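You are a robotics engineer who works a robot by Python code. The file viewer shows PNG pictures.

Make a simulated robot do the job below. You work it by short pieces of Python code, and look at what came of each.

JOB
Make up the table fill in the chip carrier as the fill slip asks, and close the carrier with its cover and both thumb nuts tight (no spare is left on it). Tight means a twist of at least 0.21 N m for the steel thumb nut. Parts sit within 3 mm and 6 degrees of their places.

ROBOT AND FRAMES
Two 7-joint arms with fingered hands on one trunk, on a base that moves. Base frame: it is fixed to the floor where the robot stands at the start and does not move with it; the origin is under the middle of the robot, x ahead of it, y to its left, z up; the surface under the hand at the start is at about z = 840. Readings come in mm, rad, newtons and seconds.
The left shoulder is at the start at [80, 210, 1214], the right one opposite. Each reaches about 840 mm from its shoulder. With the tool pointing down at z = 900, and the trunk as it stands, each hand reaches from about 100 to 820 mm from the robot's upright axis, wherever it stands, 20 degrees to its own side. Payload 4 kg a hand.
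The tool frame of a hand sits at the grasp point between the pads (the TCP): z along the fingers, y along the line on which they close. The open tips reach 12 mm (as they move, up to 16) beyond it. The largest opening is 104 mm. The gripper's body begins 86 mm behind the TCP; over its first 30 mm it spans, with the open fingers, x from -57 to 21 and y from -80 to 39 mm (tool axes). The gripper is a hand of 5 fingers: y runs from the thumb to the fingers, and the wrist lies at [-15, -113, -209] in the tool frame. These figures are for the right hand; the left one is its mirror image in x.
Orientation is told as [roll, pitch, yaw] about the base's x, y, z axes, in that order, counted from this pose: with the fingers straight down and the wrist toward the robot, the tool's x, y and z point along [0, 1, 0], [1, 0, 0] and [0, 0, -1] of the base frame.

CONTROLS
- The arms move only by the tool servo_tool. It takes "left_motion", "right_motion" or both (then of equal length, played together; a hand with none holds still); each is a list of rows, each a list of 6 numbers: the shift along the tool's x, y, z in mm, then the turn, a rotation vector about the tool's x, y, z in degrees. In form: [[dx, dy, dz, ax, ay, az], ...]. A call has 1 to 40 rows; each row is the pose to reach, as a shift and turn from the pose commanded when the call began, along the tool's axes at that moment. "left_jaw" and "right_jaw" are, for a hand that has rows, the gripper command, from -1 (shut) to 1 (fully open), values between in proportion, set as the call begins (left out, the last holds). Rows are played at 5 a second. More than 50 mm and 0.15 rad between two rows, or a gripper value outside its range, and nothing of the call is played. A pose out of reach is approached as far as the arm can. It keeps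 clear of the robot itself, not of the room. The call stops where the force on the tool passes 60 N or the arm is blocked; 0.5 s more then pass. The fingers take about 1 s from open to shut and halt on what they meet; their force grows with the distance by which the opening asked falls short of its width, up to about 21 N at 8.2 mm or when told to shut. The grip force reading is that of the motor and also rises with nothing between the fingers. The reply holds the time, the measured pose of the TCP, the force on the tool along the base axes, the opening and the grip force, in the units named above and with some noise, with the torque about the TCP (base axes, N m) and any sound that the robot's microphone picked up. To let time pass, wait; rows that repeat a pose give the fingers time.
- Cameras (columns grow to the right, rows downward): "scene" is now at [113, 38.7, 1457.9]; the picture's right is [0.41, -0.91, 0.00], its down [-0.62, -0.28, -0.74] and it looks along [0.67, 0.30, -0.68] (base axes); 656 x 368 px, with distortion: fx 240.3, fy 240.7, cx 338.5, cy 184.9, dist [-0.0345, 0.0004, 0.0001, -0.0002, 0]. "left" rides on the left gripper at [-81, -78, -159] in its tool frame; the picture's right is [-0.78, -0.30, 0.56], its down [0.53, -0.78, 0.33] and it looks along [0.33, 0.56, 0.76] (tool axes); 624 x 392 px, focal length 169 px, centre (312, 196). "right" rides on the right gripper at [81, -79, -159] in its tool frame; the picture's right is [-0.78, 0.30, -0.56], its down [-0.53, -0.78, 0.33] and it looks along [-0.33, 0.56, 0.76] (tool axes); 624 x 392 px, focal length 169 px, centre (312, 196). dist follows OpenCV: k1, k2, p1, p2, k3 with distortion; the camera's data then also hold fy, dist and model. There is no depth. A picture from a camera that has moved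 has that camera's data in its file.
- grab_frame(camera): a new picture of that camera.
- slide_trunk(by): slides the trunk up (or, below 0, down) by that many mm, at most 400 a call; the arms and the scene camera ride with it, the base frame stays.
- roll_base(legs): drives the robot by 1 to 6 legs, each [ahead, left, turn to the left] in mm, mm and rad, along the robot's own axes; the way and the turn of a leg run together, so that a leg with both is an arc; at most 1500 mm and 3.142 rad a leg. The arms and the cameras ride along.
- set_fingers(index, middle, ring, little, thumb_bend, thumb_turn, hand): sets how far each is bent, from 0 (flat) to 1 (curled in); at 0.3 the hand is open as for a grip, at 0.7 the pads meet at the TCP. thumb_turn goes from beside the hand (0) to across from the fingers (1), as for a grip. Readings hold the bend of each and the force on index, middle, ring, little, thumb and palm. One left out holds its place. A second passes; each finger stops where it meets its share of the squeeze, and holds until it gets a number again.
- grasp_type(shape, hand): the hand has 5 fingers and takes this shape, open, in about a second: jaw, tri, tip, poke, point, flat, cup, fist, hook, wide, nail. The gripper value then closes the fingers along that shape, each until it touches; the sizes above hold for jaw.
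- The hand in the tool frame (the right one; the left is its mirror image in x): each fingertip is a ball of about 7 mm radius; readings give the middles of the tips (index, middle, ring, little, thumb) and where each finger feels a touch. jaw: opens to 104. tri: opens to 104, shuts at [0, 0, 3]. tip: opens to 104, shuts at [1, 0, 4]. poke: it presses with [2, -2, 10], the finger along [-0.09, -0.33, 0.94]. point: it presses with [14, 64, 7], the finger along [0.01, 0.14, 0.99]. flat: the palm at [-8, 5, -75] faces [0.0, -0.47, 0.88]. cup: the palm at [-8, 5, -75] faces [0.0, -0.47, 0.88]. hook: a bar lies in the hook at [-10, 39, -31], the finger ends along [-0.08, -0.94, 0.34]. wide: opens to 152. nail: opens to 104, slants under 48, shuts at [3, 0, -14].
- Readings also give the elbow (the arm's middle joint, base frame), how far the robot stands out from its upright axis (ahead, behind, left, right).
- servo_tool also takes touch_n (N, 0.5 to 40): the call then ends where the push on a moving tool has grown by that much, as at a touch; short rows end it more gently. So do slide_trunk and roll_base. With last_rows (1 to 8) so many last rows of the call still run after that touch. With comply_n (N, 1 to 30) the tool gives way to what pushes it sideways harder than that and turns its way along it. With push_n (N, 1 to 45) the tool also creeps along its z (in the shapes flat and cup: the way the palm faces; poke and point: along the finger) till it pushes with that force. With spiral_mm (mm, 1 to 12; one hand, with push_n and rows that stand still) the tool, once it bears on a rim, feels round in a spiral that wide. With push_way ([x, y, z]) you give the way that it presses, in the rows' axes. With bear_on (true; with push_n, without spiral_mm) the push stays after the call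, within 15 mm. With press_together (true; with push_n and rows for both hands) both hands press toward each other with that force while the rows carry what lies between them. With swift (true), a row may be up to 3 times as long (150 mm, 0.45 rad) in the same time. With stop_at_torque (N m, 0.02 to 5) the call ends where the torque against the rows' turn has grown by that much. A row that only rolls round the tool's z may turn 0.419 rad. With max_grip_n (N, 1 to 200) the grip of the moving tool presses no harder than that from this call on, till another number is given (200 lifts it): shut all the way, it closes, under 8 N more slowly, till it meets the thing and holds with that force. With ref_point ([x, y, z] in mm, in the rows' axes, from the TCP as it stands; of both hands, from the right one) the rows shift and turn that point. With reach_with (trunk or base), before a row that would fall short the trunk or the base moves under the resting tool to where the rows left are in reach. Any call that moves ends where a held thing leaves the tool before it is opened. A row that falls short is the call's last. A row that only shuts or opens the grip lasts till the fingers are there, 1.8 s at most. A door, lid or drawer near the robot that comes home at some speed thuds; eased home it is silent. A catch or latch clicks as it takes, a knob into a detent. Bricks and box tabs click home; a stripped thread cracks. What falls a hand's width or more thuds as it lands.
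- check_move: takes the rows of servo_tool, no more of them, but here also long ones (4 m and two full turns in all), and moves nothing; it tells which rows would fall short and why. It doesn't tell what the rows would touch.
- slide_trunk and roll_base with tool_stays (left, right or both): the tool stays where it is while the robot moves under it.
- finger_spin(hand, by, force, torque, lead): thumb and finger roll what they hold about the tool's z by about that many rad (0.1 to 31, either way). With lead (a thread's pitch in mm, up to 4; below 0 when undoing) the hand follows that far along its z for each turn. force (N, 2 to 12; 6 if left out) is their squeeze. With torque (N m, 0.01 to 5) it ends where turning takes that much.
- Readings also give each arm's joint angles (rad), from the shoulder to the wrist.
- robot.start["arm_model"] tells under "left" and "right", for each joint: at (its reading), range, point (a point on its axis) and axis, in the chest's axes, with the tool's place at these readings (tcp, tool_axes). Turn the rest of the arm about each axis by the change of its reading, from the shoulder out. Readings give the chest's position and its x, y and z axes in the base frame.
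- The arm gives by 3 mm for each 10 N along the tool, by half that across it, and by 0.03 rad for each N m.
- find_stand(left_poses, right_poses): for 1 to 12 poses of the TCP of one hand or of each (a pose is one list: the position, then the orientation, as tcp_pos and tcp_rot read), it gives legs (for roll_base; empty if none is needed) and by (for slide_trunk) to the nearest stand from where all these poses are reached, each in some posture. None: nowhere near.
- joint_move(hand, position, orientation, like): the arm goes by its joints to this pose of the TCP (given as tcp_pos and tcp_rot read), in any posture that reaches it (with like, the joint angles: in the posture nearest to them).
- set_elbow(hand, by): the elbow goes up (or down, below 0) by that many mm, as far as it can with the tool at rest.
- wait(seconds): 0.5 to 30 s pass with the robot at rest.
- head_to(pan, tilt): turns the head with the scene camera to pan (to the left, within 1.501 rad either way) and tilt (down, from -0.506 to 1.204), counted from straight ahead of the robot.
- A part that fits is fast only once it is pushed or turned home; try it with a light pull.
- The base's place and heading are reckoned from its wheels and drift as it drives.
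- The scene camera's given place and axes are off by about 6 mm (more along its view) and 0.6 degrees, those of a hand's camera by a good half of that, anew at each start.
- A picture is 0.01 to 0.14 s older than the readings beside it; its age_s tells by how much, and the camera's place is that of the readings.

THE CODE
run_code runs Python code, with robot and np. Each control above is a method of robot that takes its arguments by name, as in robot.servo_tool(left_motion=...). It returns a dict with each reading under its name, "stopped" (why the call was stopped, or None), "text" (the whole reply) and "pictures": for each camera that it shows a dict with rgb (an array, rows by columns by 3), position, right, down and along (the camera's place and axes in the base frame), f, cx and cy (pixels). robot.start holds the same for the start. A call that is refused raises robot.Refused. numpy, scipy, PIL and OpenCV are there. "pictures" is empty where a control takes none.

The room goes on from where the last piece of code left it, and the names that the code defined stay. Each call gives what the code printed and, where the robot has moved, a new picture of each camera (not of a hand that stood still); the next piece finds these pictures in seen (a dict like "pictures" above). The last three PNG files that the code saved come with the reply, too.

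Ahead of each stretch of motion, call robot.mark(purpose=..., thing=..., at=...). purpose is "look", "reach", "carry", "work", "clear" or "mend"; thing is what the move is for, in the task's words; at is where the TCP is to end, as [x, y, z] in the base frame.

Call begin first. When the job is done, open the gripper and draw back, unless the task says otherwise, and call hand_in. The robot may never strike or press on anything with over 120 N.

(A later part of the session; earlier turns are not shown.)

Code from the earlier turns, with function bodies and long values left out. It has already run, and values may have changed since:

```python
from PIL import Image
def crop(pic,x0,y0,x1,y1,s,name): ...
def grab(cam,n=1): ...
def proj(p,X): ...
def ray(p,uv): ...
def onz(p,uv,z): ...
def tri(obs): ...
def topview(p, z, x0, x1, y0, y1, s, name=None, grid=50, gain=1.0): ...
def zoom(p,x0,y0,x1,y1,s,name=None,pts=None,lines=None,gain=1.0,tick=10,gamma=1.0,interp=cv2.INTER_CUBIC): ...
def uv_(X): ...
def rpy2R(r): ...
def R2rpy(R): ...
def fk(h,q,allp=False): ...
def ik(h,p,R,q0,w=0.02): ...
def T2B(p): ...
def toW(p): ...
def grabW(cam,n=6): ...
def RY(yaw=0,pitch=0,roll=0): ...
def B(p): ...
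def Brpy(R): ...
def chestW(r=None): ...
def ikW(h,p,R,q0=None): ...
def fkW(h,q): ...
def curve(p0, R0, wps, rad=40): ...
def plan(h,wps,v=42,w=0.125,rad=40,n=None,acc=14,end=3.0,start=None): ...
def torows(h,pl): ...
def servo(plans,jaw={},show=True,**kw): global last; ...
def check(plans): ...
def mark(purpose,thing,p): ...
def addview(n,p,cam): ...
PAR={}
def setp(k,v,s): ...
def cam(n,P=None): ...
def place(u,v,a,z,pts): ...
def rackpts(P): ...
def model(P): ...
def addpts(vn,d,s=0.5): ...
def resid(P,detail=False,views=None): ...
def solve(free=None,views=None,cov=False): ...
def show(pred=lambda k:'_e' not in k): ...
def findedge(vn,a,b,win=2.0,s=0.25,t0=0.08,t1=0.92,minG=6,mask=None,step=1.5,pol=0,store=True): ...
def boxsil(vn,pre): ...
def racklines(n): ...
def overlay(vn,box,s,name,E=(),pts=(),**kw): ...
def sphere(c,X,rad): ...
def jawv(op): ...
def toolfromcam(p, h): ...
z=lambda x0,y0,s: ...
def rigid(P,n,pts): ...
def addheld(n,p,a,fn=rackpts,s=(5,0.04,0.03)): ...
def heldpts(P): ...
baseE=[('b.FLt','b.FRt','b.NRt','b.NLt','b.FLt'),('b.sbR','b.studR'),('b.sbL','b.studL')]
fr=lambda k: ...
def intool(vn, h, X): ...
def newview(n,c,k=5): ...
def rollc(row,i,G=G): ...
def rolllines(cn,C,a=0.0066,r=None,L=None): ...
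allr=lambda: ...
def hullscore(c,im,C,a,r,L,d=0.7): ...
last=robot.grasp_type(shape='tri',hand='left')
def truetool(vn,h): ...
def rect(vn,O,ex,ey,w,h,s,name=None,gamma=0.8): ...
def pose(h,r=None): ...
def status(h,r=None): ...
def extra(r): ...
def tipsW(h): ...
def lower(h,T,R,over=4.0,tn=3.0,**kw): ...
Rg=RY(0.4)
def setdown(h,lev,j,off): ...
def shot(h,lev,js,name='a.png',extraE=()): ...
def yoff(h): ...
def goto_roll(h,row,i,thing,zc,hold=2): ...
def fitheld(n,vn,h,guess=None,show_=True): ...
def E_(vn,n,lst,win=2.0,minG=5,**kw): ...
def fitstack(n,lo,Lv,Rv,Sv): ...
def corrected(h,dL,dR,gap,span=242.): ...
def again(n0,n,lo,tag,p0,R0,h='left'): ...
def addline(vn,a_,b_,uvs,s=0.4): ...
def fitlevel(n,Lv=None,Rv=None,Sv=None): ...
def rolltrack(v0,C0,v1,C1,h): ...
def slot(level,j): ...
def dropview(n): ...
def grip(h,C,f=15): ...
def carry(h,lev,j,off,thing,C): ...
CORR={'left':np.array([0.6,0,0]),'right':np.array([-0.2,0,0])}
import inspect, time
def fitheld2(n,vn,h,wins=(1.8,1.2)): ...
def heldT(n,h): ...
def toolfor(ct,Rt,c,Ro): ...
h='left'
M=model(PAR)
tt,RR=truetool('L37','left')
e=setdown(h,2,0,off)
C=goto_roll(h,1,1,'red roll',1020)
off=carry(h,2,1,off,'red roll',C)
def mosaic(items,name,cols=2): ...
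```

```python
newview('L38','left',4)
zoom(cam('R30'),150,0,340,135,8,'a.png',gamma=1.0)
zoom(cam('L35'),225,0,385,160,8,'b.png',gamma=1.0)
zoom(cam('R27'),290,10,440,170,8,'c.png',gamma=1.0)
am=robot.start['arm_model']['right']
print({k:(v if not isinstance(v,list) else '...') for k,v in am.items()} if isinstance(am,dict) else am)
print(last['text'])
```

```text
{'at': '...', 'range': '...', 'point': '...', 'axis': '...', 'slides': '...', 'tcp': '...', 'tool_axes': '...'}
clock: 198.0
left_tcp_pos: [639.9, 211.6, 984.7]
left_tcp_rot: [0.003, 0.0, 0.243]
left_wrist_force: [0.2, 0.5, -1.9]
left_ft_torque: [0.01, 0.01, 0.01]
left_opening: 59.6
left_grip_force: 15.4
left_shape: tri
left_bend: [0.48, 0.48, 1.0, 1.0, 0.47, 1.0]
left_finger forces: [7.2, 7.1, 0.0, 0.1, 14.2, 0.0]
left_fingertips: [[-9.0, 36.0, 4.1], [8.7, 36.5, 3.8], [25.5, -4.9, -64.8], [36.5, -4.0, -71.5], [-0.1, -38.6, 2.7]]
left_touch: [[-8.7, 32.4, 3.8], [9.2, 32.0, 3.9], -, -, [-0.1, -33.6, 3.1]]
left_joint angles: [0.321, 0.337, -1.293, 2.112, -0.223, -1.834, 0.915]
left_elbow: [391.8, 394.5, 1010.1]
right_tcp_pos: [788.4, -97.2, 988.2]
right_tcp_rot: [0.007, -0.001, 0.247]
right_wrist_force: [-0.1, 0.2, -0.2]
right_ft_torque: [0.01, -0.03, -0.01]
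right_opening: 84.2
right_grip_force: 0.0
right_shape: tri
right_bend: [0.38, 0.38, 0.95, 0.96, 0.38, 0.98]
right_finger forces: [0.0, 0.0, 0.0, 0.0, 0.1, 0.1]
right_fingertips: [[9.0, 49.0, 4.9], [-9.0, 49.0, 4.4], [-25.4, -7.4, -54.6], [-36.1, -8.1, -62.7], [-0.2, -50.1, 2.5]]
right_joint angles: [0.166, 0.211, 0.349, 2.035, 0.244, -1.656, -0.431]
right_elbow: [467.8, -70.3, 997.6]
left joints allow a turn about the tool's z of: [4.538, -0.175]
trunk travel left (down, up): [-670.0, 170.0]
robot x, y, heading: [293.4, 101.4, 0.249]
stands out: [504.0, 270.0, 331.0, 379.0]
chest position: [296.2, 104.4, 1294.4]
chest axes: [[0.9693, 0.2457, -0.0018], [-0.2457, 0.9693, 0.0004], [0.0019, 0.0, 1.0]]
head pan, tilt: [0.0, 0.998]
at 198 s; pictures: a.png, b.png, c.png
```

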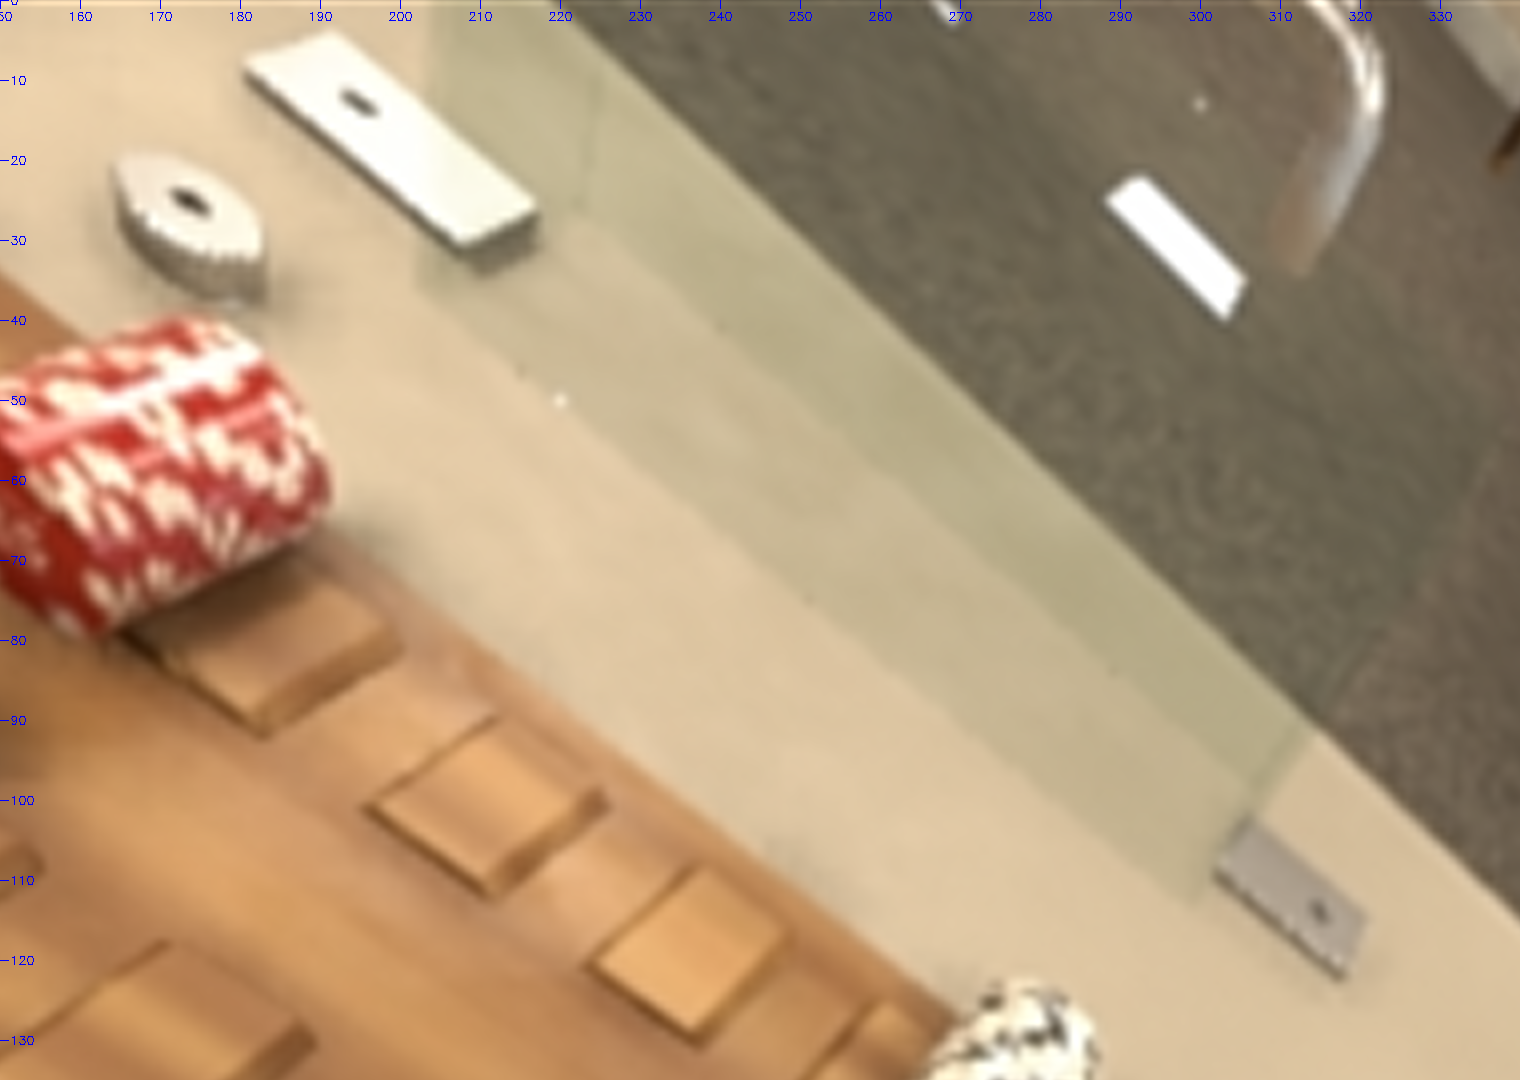

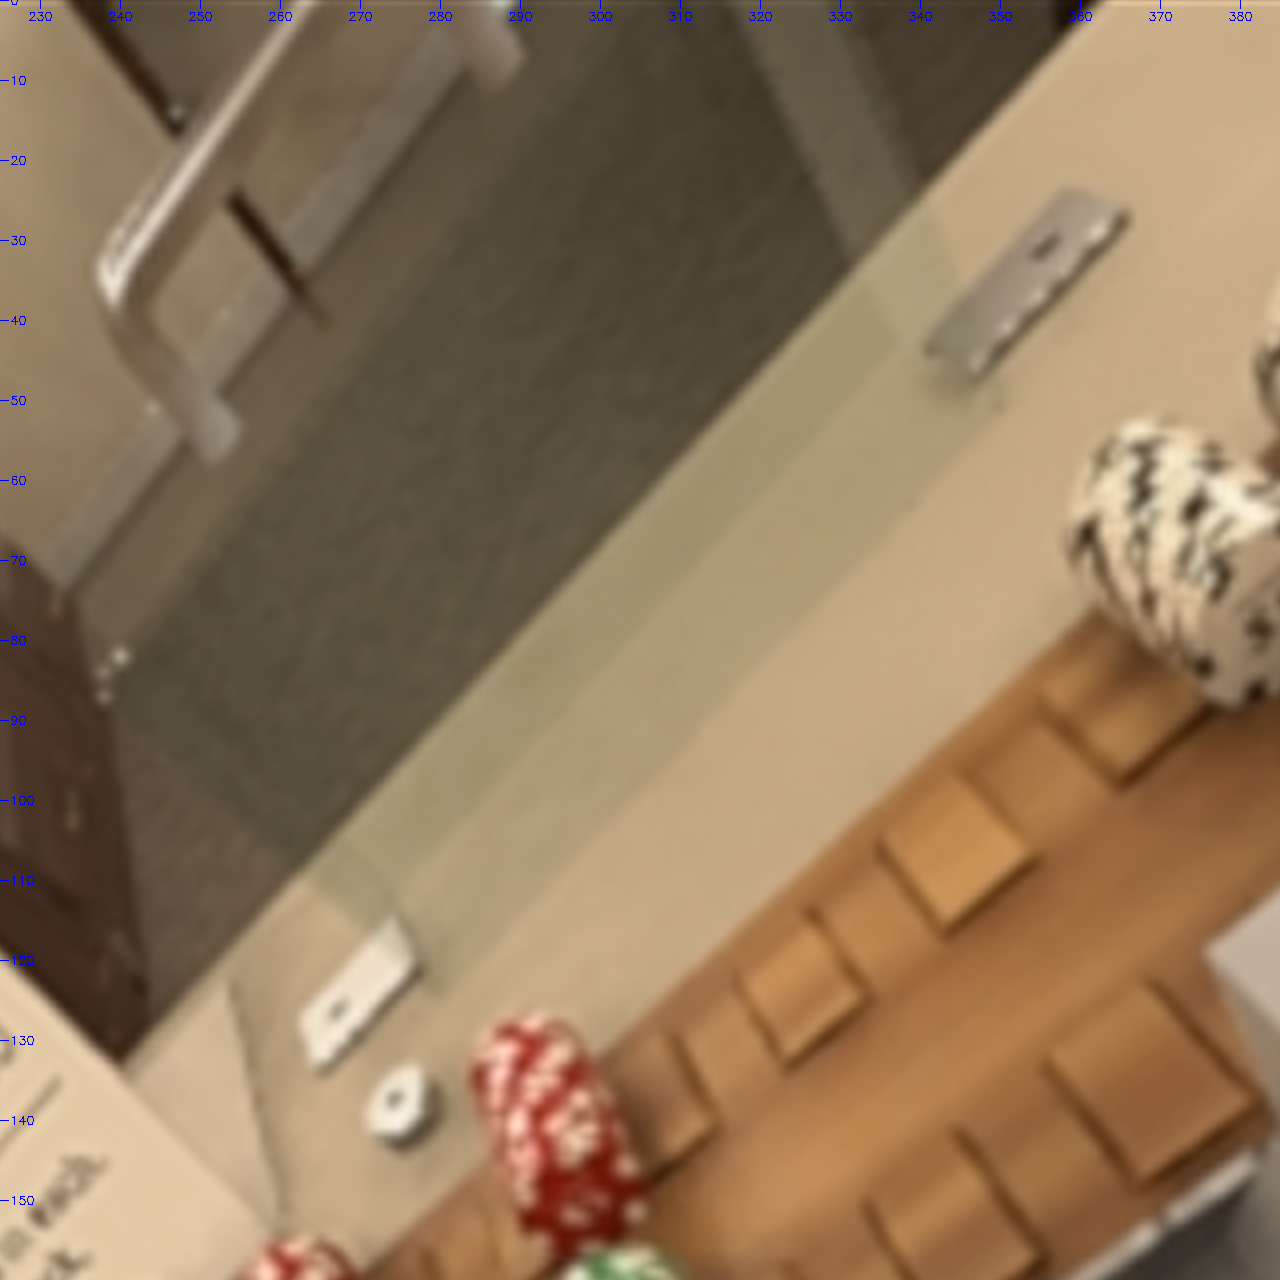

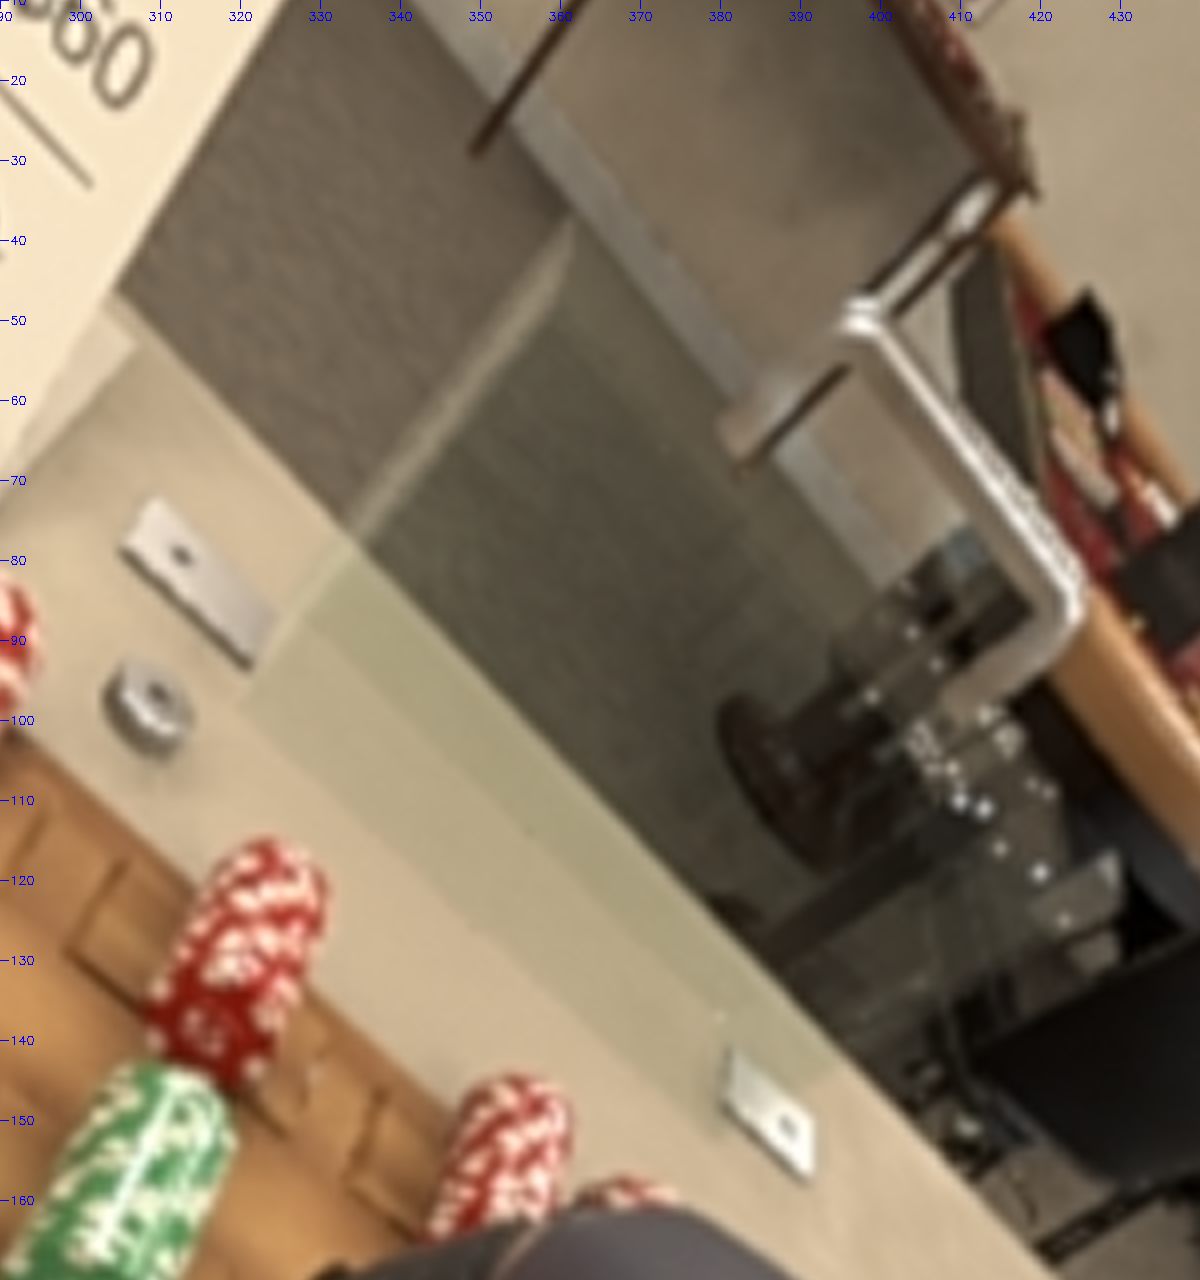

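```python
for k,v,s in [('c_w',45,8),('c_l',135,8),('c_h',145,10),('c_tz',6,4),('c_tw',20,6),('c_to',195,8),('c_hl',54,8),('c_hz',190,10),('c_hole',175.3,1.0)]: setp(k,v,s)
def coverpts(P):
    d={}
    for e,sy in(('L',1),('R',-1)):
        d['hole'+e]=(0,sy*P['c_hole'],P['c_tz']);d['hb'+e]=(0,sy*P['c_hole'],0);d['post'+e]=(0,sy*P['c_hl'],P['c_h']);d['bar'+e]=(0,sy*P['c_hl'],P['c_hz'])
        for f,sx in(('F',1),('N',-1)):
            d[f'{e}{f}to']=(sx*P['c_tw'],sy*P['c_to'],P['c_tz']);d[f'{e}{f}ti']=(sx*P['c_tw'],sy*P['c_l'],P['c_tz']);d[f'{e}{f}tb']=(sx*P['c_tw'],sy*P['c_to'],0);d[f'{e}{f}tj']=(sx*P['c_tw'],sy*P['c_l'],0)
            d[f'{e}{f}b']=(sx*P['c_w'],sy*P['c_l'],0);d[f'{e}{f}t']=(sx*P['c_w'],sy*P['c_l'],P['c_h'])
    d['bar']=(0,0,P['c_hz'])
    return d
def coverlines(n):
    E=[('barL','barR'),('postL','barL'),('postR','barR')]
    for e in 'LR':
        E+=[(e+'Nto',e+'Fto'),(e+'Nti',e+'Fti'),(e+'Nb',e+'Fb'),(e+'Nt',e+'Ft')]
        for f in 'NF': E+=[(e+f+'to',e+f+'ti'),(e+f+'b',e+f+'t')]
    for f in 'NF': E+=[('L'+f+'b','R'+f+'b'),('L'+f+'t','R'+f+'t')]
    return [(n+'.'+a,n+'.'+b) for a,b in E]
addheld('K0',[1133,-70,842.3],0.06,fn=coverpts,s=(15,0.05,0.001));setp('K0_z',842.3,0.5)
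def AP(vn,o,d,s=0.4,n='K0'):
    f=z(*o);addpts(vn,{(k if k.startswith(('n1','n2','b.','N')) else n+'.'+k):f(*v) for k,v in d.items()},s)
AP('R26',(230,10,5.5),dict(holeL=(237,433),LFto=(208,357),LNto=(150,421),LNti=(329,563),LFti=(369,498),n2=(159,627)))
AP('R26',(230,10,5.5),dict(LNb=(300,622),postL=(928,285),postR=(1192,629)),1.0)
AP('R28',(180,0,5),dict(holeL=(325,302),LFto=(296,231),LNto=(229,280),LNti=(417,434),LFti=(466,375),n2=(210,464)))
AP('R28',(180,0,5),dict(LNb=(382,484),postL=(969,110),postR=(1257,486)),1.0)
AP('R30',(150,0,8),dict(holeL=(358,102),LFto=(329,31),LNto=(245,65),LNti=(460,249),LFti=(539,207),n2=(190,202),holeR=(1319,910),RFti=(1249,818),RNti=(1213,870),RNto=(1342,972),RFto=(1368,919)))
AP('R30',(150,0,8),dict(RNb=(1197,907),LNb=(418,288),postR=(1285,262)),1.0)
AP('L35',(225,0,8),dict(holeL=(338,1012),n2=(394,1100),holeR=(1044,246),RFto=(1068,187),RNto=(1127,207),RNti=(975,370),RFti=(925,345),LFto=(298,1020),LNto=(320,1068),LNti=(418,965),LFti=(395,917)))
AP('L35',(225,0,8),dict(postL=(226,445),postR=(503,77)),1.0)
AP('L36',(200,100,6),dict(holeL=(602,179),LFto=(539,186),LNto=(581,261),LNti=(734,117),LFti=(680,51),n2=(743,320)))
AP('L36',(200,100,6),dict(LNb=(780,163)),1.0)
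AP('R27',(290,10,8),dict(holeL=(181,553),LFto=(157,495),LNto=(121,543),LNti=(249,663),LFti=(276,618),holeR=(788,1127),n2=(155,690)))
AP('R27',(290,10,8),dict(LNb=(238,708),postL=(733,448),postR=(948,703)),1.0)
AP('S27',(305,65,12),dict(holeL=(198,721),holeR=(1254,684),n2=(246,916),LFto=(137,679),LNto=(137,774),LNti=(326,764),LFti=(319,677),RFti=(1122,652),RFto=(1302,642),RNto=(1325,724),RNti=(1141,733)))
AP('S27',(305,65,12),dict(LNb=(328,832),RNb=(1160,797),LFt=(305,258),RFt=(1192,238),postL=(573,350),postR=(982,332)),0.8)
for vn,o,ps in [('R26',(230,10,5.5),[(1153,142),(1371,475)]),('R28',(180,0,5),[(1230,10),(1415,295)]),('L35',(225,0,8),[(124,281),(325,5)]),('S27',(305,65,12),[(620,218),(960,209)]),('R27',(290,10,8),[(860,340),(1050,595)])]:
    addline(vn,'K0.barL','K0.barR',[z(*o)(*q) for q in ps],0.7)
CV=['R26','R28','R30','L35','L36','R27','S27']
for vn in ('R27','R30','S27'):
    E_(vn,'b',[('FRt','NRt',0.05,0.4)] if vn=='S27' else [('FRt','NRt',0.75 if vn=='R27' else 0.1,0.95)],2.5,minG=25)
solve(lambda k:k.startswith(('c_','K0_','n2_','n_h')+tuple(v+'_' for v in CV if v!='L35')),views=CV)
show(lambda k:k.startswith(('c_','K0_','n2_','n_h','n1_')))
for k,e in resid(PAR,True,CV).items():
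    if np.abs(e[:2]).max()>1.0: print(k,e.round(1))
overlay('R26',(230,10,510,200),5.5,'a.png',coverlines('K0'),['K0.holeL','n2'])
overlay('S27',(305,65,430,150),12,'c.png',coverlines('K0'),['K0.holeL','K0.holeR','n2'])
pts=np.array(am['point']);print(pts.round(1),np.array(am['axis']).round(2),am['range'],am['at'],am['tcp'],am['slides'])
```

```text
n1_u=640.27(0.77)  n1_v=366.43(0.80)  n2_u=1030.41(1.21)  n2_v=86.66(0.55)  n_h=13.24(0.99)  c_w=42.29(1.39)  c_l=134.28(0.34)  c_h=147.68(0.71)  c_tz=5.67(0.75)  c_tw=20.23(0.27)  c_to=193.42(0.47)  c_hl=59.66(0.56)  c_hz=187.74(0.63)  c_hole=174.97(0.44)  K0_u=1132.29(1.17)  K0_v=-67.87(0.27)  K0_z=842.33(0.48)  K0_a=3.73(0.14)  K0_rx=-0.00(0.05)  K0_ry=-0.01(0.06)
('L36', 'K0.LNb') [-0.9  1. ]
('S27', 'K0.RFt') [ 1.  -0.4]
('R26', 'K0.barL', 'K0.barR') [-0.5  1.1  2. ]
('R28', 'K0.barL', 'K0.barR') [-0.5  1.3  2. ]
[[  77.2 -212.1   69.9]
 [  77.4 -212.    -0.1]
 [ 143.5 -166.9  -41.2]
 [ 289.6  -65.7 -154.8]
 [ 323.7  -50.6  -64.2]
 [ 425.2    1.6  104.9]
 [ 467.6    1.6   49.2]] [[ 0.    0.   -1.  ]
 [ 0.56 -0.83 -0.  ]
 [ 0.74  0.5  -0.46]
 [ 0.54 -0.84 -0.06]
 [ 0.5   0.26  0.83]
 [ 0.22 -0.96  0.17]
 [ 0.6   0.   -0.8 ]] [[-1.8675, 1.8675], [-1.15192, 2.16421], [-2.56563, 2.56563], [0.03491, 2.56563], [-2.86234, 2.86234], [-2.00713, 2.00713], [-3.00197, 3.00197]] [-0.59795, 1.0938, 0.06894, 1.45491, -0.40998, -1.93801, 0.27925] [539.4, 16.8, -103.9] [False, False, False, False, False, False, False]
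at 198 s; pictures: a.png, c.png
```

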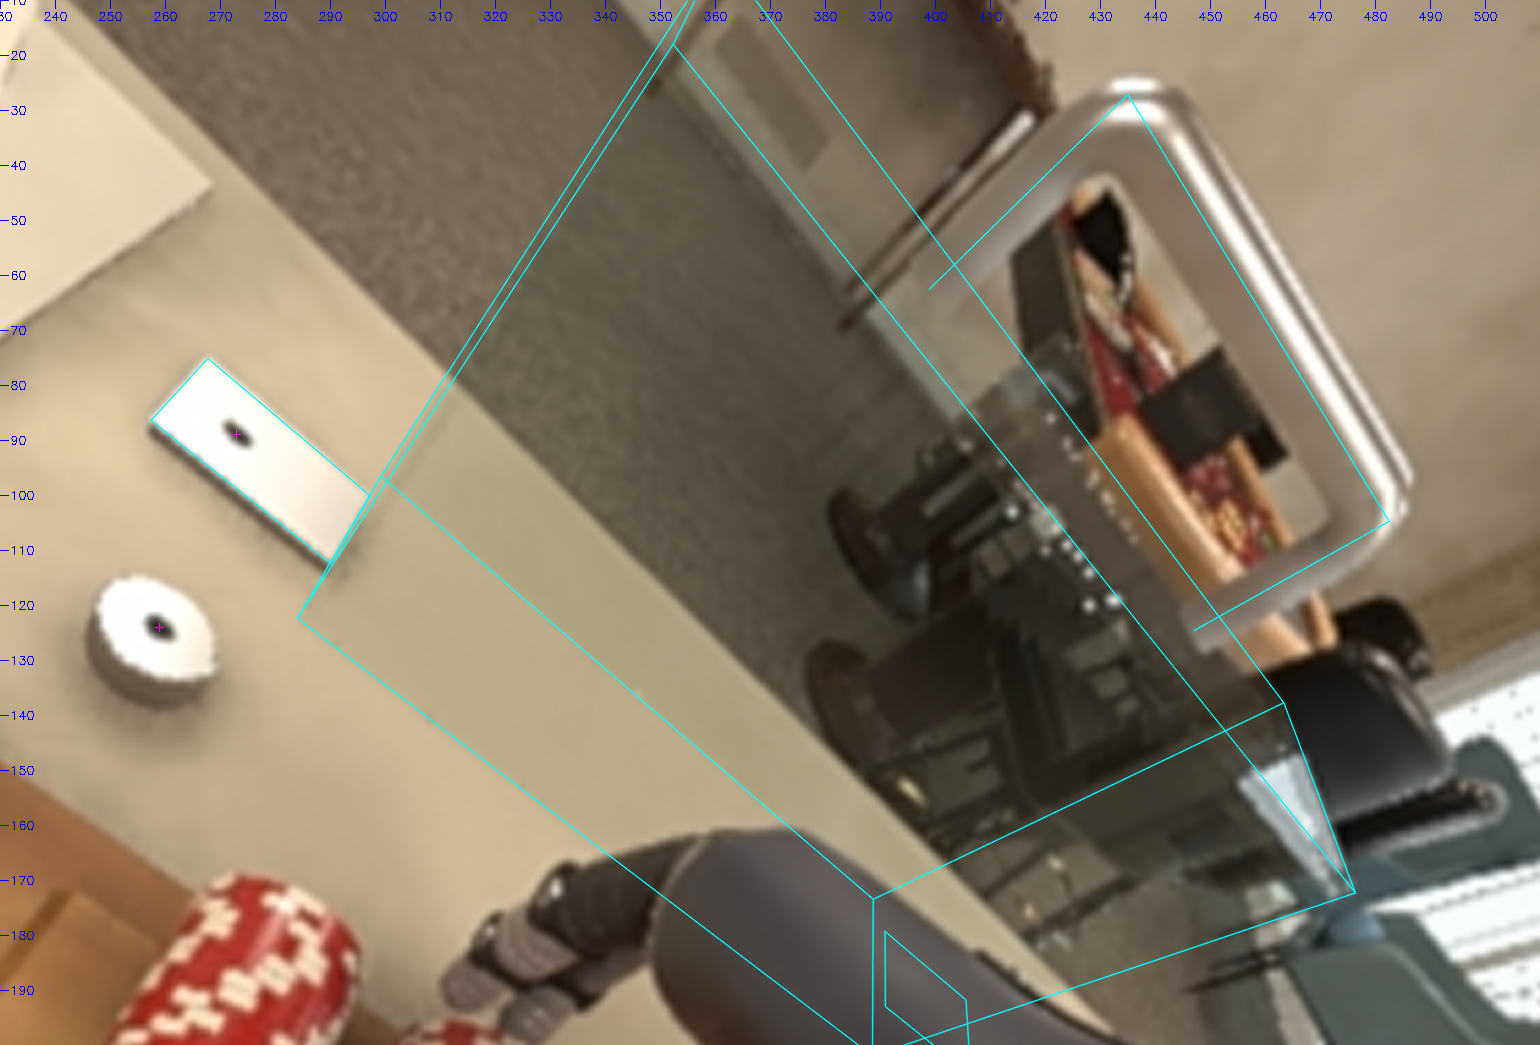

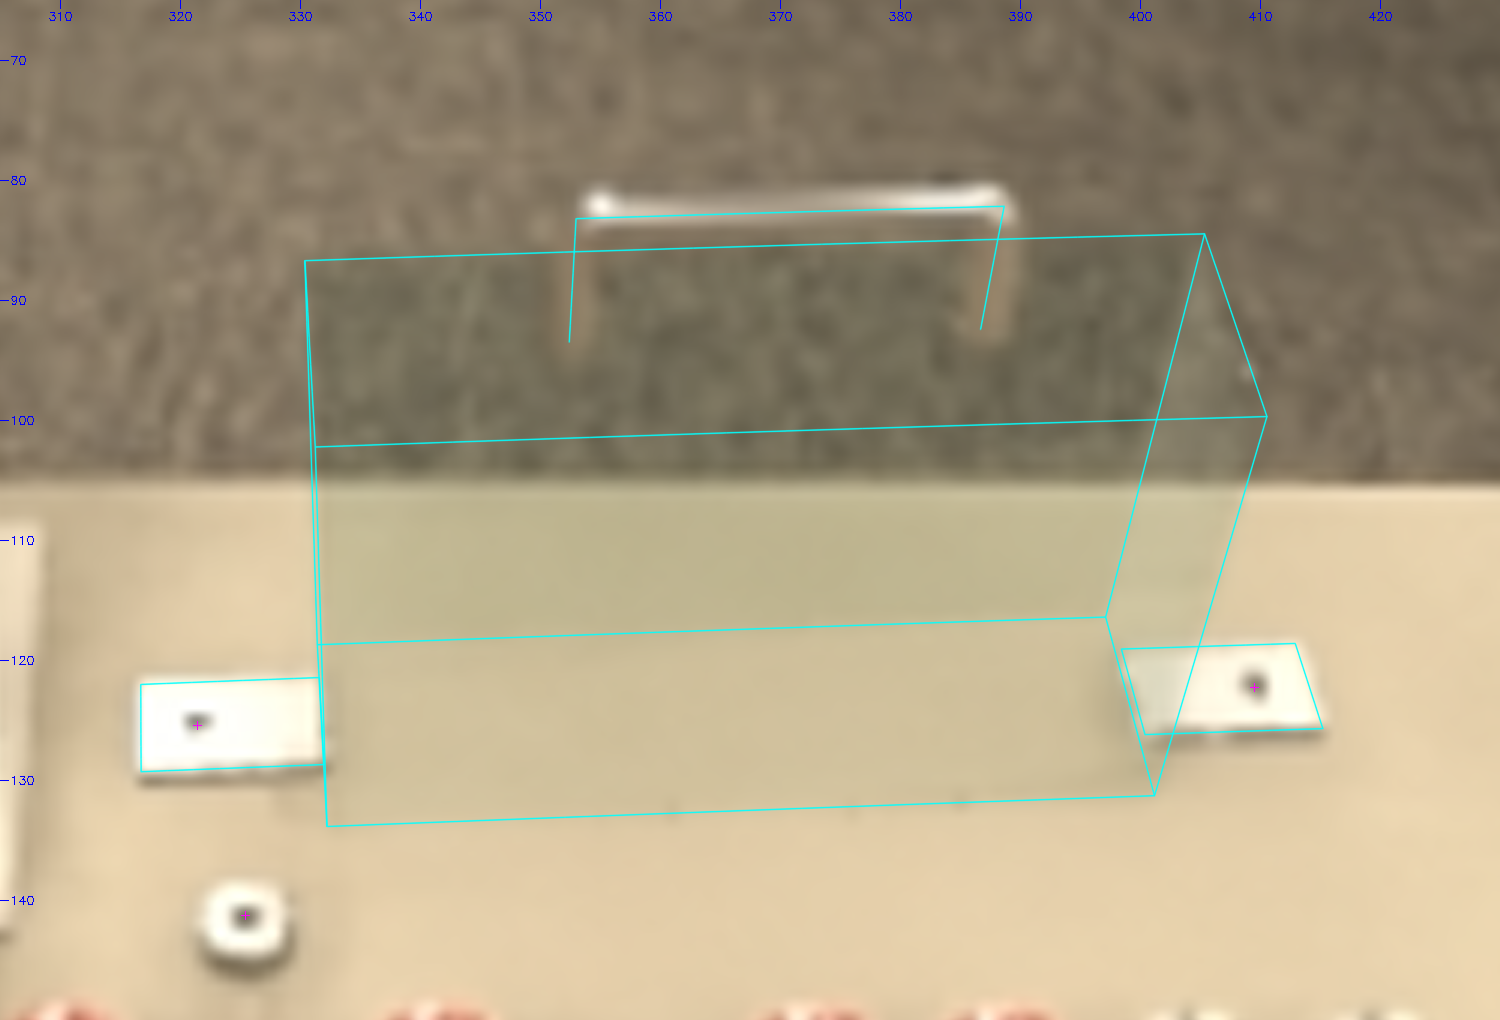

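```python
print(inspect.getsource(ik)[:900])
def chk(h,wps,du=0,dv=0,dz=0):
    pl=[(np.array(p,float)-[du,dv,dz],R) for p,R in wps]
    return check({h:pl}).split('\n')[0][:330]
Rc=RY(3.73)
for du in(50,70,90):
    print('cover',du,chk('right',[((900,-150,1080),Rc),((1132,-68,1080),Rc),((1132,-68,1022),Rc)],du))
for du in(0,30,60):
  for dz in(0,40):
    print('place',du,dz,chk('right',[((1000,-68,1030),Rc),((800,0,1030),Rg),((673,7.5,1030),Rg)],du,0,dz))
for du,dz in((0,0),(30,0),(0,-80),(60,0),(60,40)):
    print('nut2 L',du,dz,chk('left',[((720,290,1040),Rg),((900,200,960),RY(-20)),((1030,87,900),RY(-20)),((1030,87,852),RY(-20))],du,0,dz))
for yaw in(40,60,80):
    print('nut1 R',yaw,chk('right',[((673,7,1080),Rg),((650,300,1050),RY(yaw)),((640,366,852),RY(yaw))],30))
c=cam('S27');print(c['position'],onz(c,np.array([246.,298]),0),onz(c,np.array([338.,367]),842),onz(c,np.array([338.,304]),300),onz(c,np.array([283.,350]),300))
```

```text
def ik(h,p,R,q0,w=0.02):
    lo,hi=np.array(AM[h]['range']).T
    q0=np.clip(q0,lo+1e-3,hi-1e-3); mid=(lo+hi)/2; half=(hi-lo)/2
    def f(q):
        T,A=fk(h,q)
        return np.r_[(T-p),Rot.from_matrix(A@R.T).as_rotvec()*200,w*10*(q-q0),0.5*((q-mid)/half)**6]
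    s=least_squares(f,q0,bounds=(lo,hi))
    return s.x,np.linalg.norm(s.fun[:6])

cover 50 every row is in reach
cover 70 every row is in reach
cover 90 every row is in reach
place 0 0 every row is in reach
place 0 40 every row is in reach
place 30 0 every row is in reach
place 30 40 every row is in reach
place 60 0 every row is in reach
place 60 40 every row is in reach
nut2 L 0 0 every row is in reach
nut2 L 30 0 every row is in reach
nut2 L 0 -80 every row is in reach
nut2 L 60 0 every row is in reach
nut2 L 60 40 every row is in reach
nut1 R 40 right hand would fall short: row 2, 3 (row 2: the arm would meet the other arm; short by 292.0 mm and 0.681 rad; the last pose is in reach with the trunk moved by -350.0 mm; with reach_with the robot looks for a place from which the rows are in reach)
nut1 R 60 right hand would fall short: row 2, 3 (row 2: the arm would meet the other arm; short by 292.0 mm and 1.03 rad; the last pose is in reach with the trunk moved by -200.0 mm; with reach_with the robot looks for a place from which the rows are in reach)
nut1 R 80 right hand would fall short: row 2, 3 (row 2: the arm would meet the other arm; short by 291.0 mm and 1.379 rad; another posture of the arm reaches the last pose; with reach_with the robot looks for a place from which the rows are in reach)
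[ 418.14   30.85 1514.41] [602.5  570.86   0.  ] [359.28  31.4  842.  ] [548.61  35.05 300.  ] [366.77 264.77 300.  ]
at 198 s; pictures: scene
```

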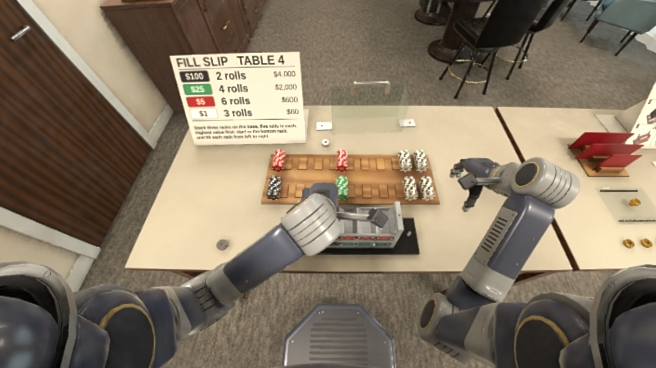

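```python
h='left';mark('carry','red roll',slot(2,1)-off)
e=setdown(h,2,1,off)
assert -3<e[2]<4.5 and np.abs(e[:2]).max()<2.5
p,R=pose('left');C=rollc(0,8);gp=C+[0,0,5.2]
mark('reach','white roll',gp)
plL=[(p,R)]*2+plan('left',[(np.r_[p[:2],1022],Rg,25),([682,220,1022],Rg,50),([685,295,995],Rg)],v=36)
plR=plan('right',[(gp+[-12,-8,75],Rg,40),(gp+[0,0,40],Rg,20),(gp,Rg)],v=22,acc=8,n=len(plL))
r=servo({'left':plL,'right':plR},jaw={'left':jawv(84),'right':jawv(84)})
newview('R39','right',3);newview('L39','left',3)
overlay('R39',(190,110,430,310),6,'a.png',rolllines(None,C,0.0)+[sphere(cam('R39'),X,6.3) for X in tipsW('right')[[0,1,4]]],gamma=0.8)
```

```text
t 200.1 rows 8 stopped stopped in row 8 (left hand): the force on the tool changed by as much as was asked; the commanded pose now lies on the row's line, as far along as the tool got 
  left p=[674.   55.8 969.8] rpy=[-0.05 -0.03  0.77] rd=[-0.7 -3.2 -1.1] F=[-0.1  0.  -1.1] T=[-0.06 -0.02  0.01] open=59.6 grip=15.3 ff=[7.0, 7.1, 0.0, 0.0, 13.9, 0.0] elbow=[ 457.  293. 1005.] touch=[[-9.0, 32.3, 4.0], [9.1, 32.4, 4.4], None, None, [-0.1, -34.1, 3.0]]
  roll err [-0.5  1.7 -0.7]
t 203.8 rows 13 stopped None 
  left p=[685.3 293.5 993.1] rpy=[-0.1  -0.05  0.33] rd=[-0.6 -0.8 -0.7] F=[ 0.3 -0.2 -1.3] T=[ 0.01  0.03 -0.01] open=84.4 grip=0.1 ff=[0.1, 0.0, 0.1, 0.0, 0.0, 0.0] elbow=[368. 224. 995.] touch=None
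  right p=[ 825.2 -191.2  873.8] rpy=[-0.05  0.11  0.3 ] rd=[-2.2 -0.3 -1.8] F=[ 0.2 -0.   0.2] T=[ 0.02  0.04 -0.01] open=84.2 grip=0.0 ff=[0.0, 0.1, 0.0, 0.0, 0.0, 0.1] elbow=[ 421. -172.  994.] touch=None
at 204 s; pictures: scene, right, left, a.png
```

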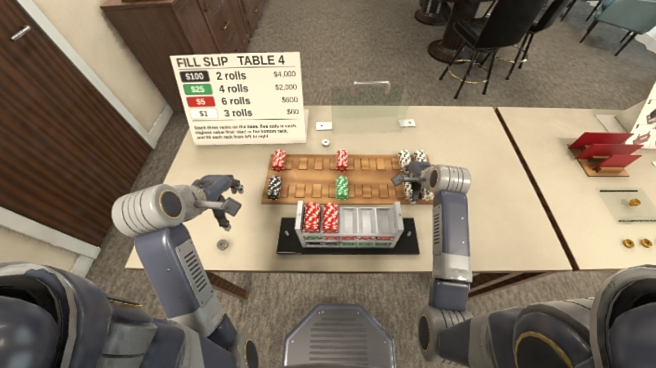

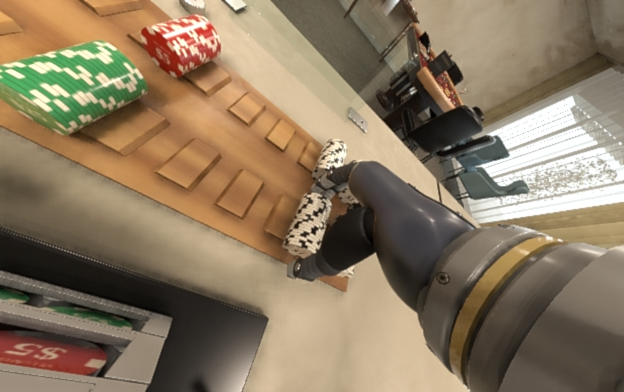

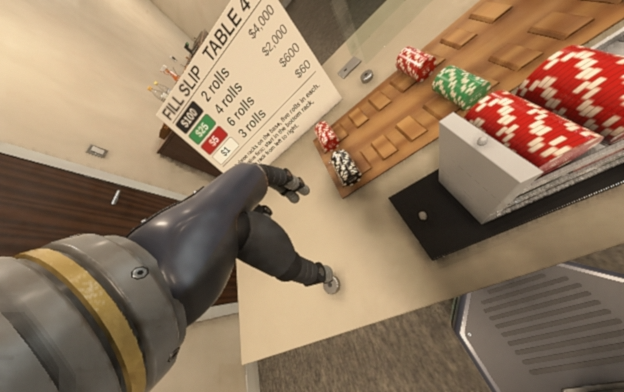

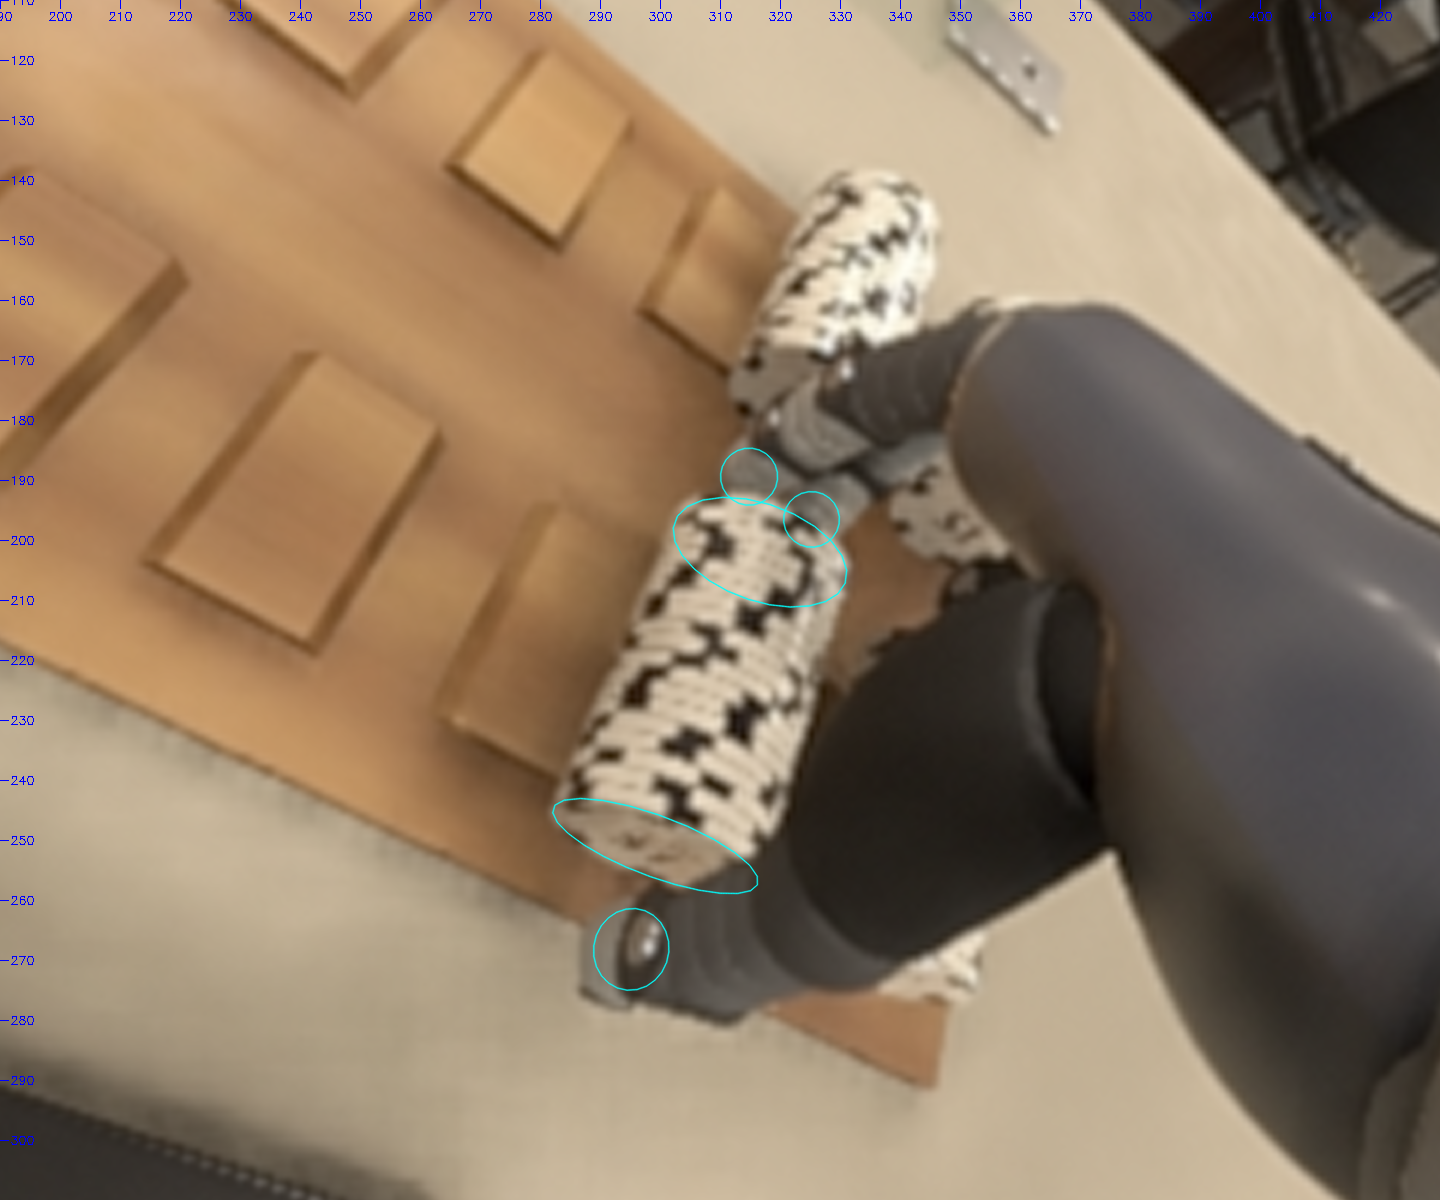

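```python
h='right'
off=grip(h,C,f=15)
off=carry(h,2,2,off,'white roll',C)
shot(h,2,[0,1,2],extraE=racklines('H37'))
```

```text
t 205.5 rows 1 stopped None 
  right p=[ 825.1 -191.1  873.6] rpy=[-0.05  0.15  0.31] rd=[-2.1 -0.3 -1.8] F=[ 0.8 -0.1  0. ] T=[0.   0.   0.01] open=60.2 grip=14.9 ff=[7.2, 7.2, 0.0, 0.0, 14.3, 0.1] elbow=[ 421. -172.  994.] touch=[[8.3, 32.1, 4.4], [-8.3, 33.3, 4.3], None, None, [0.1, -33.4, 2.9]]
t 209.3 rows 17 stopped None 
  right p=[672.8   7.1 987.6] rpy=[-0.16  0.11  0.57] rd=[-1.4  0.7 -0.1] F=[-0.2  1.1 -2.4] T=[-0.01  0.03 -0.01] open=58.7 grip=15.4 ff=[7.0, 7.2, 0.0, 0.0, 14.3, 0.0] elbow=[ 406. -173.  995.] touch=[[8.8, 31.9, 3.9], [-8.1, 31.7, 3.6], None, None, [0.3, -33.5, 3.0]]
  track [-0.9 -0.1  0.1  0.4  0.2  0.8] cost 17
  off [-1.1  0.  -5.6] seen [-1.9 -0.  -5.5] q [-0.58  0.11 -0.22  2.13 -0.44 -1.75  0.62]
at 209 s; pictures: scene, right, a.png
```

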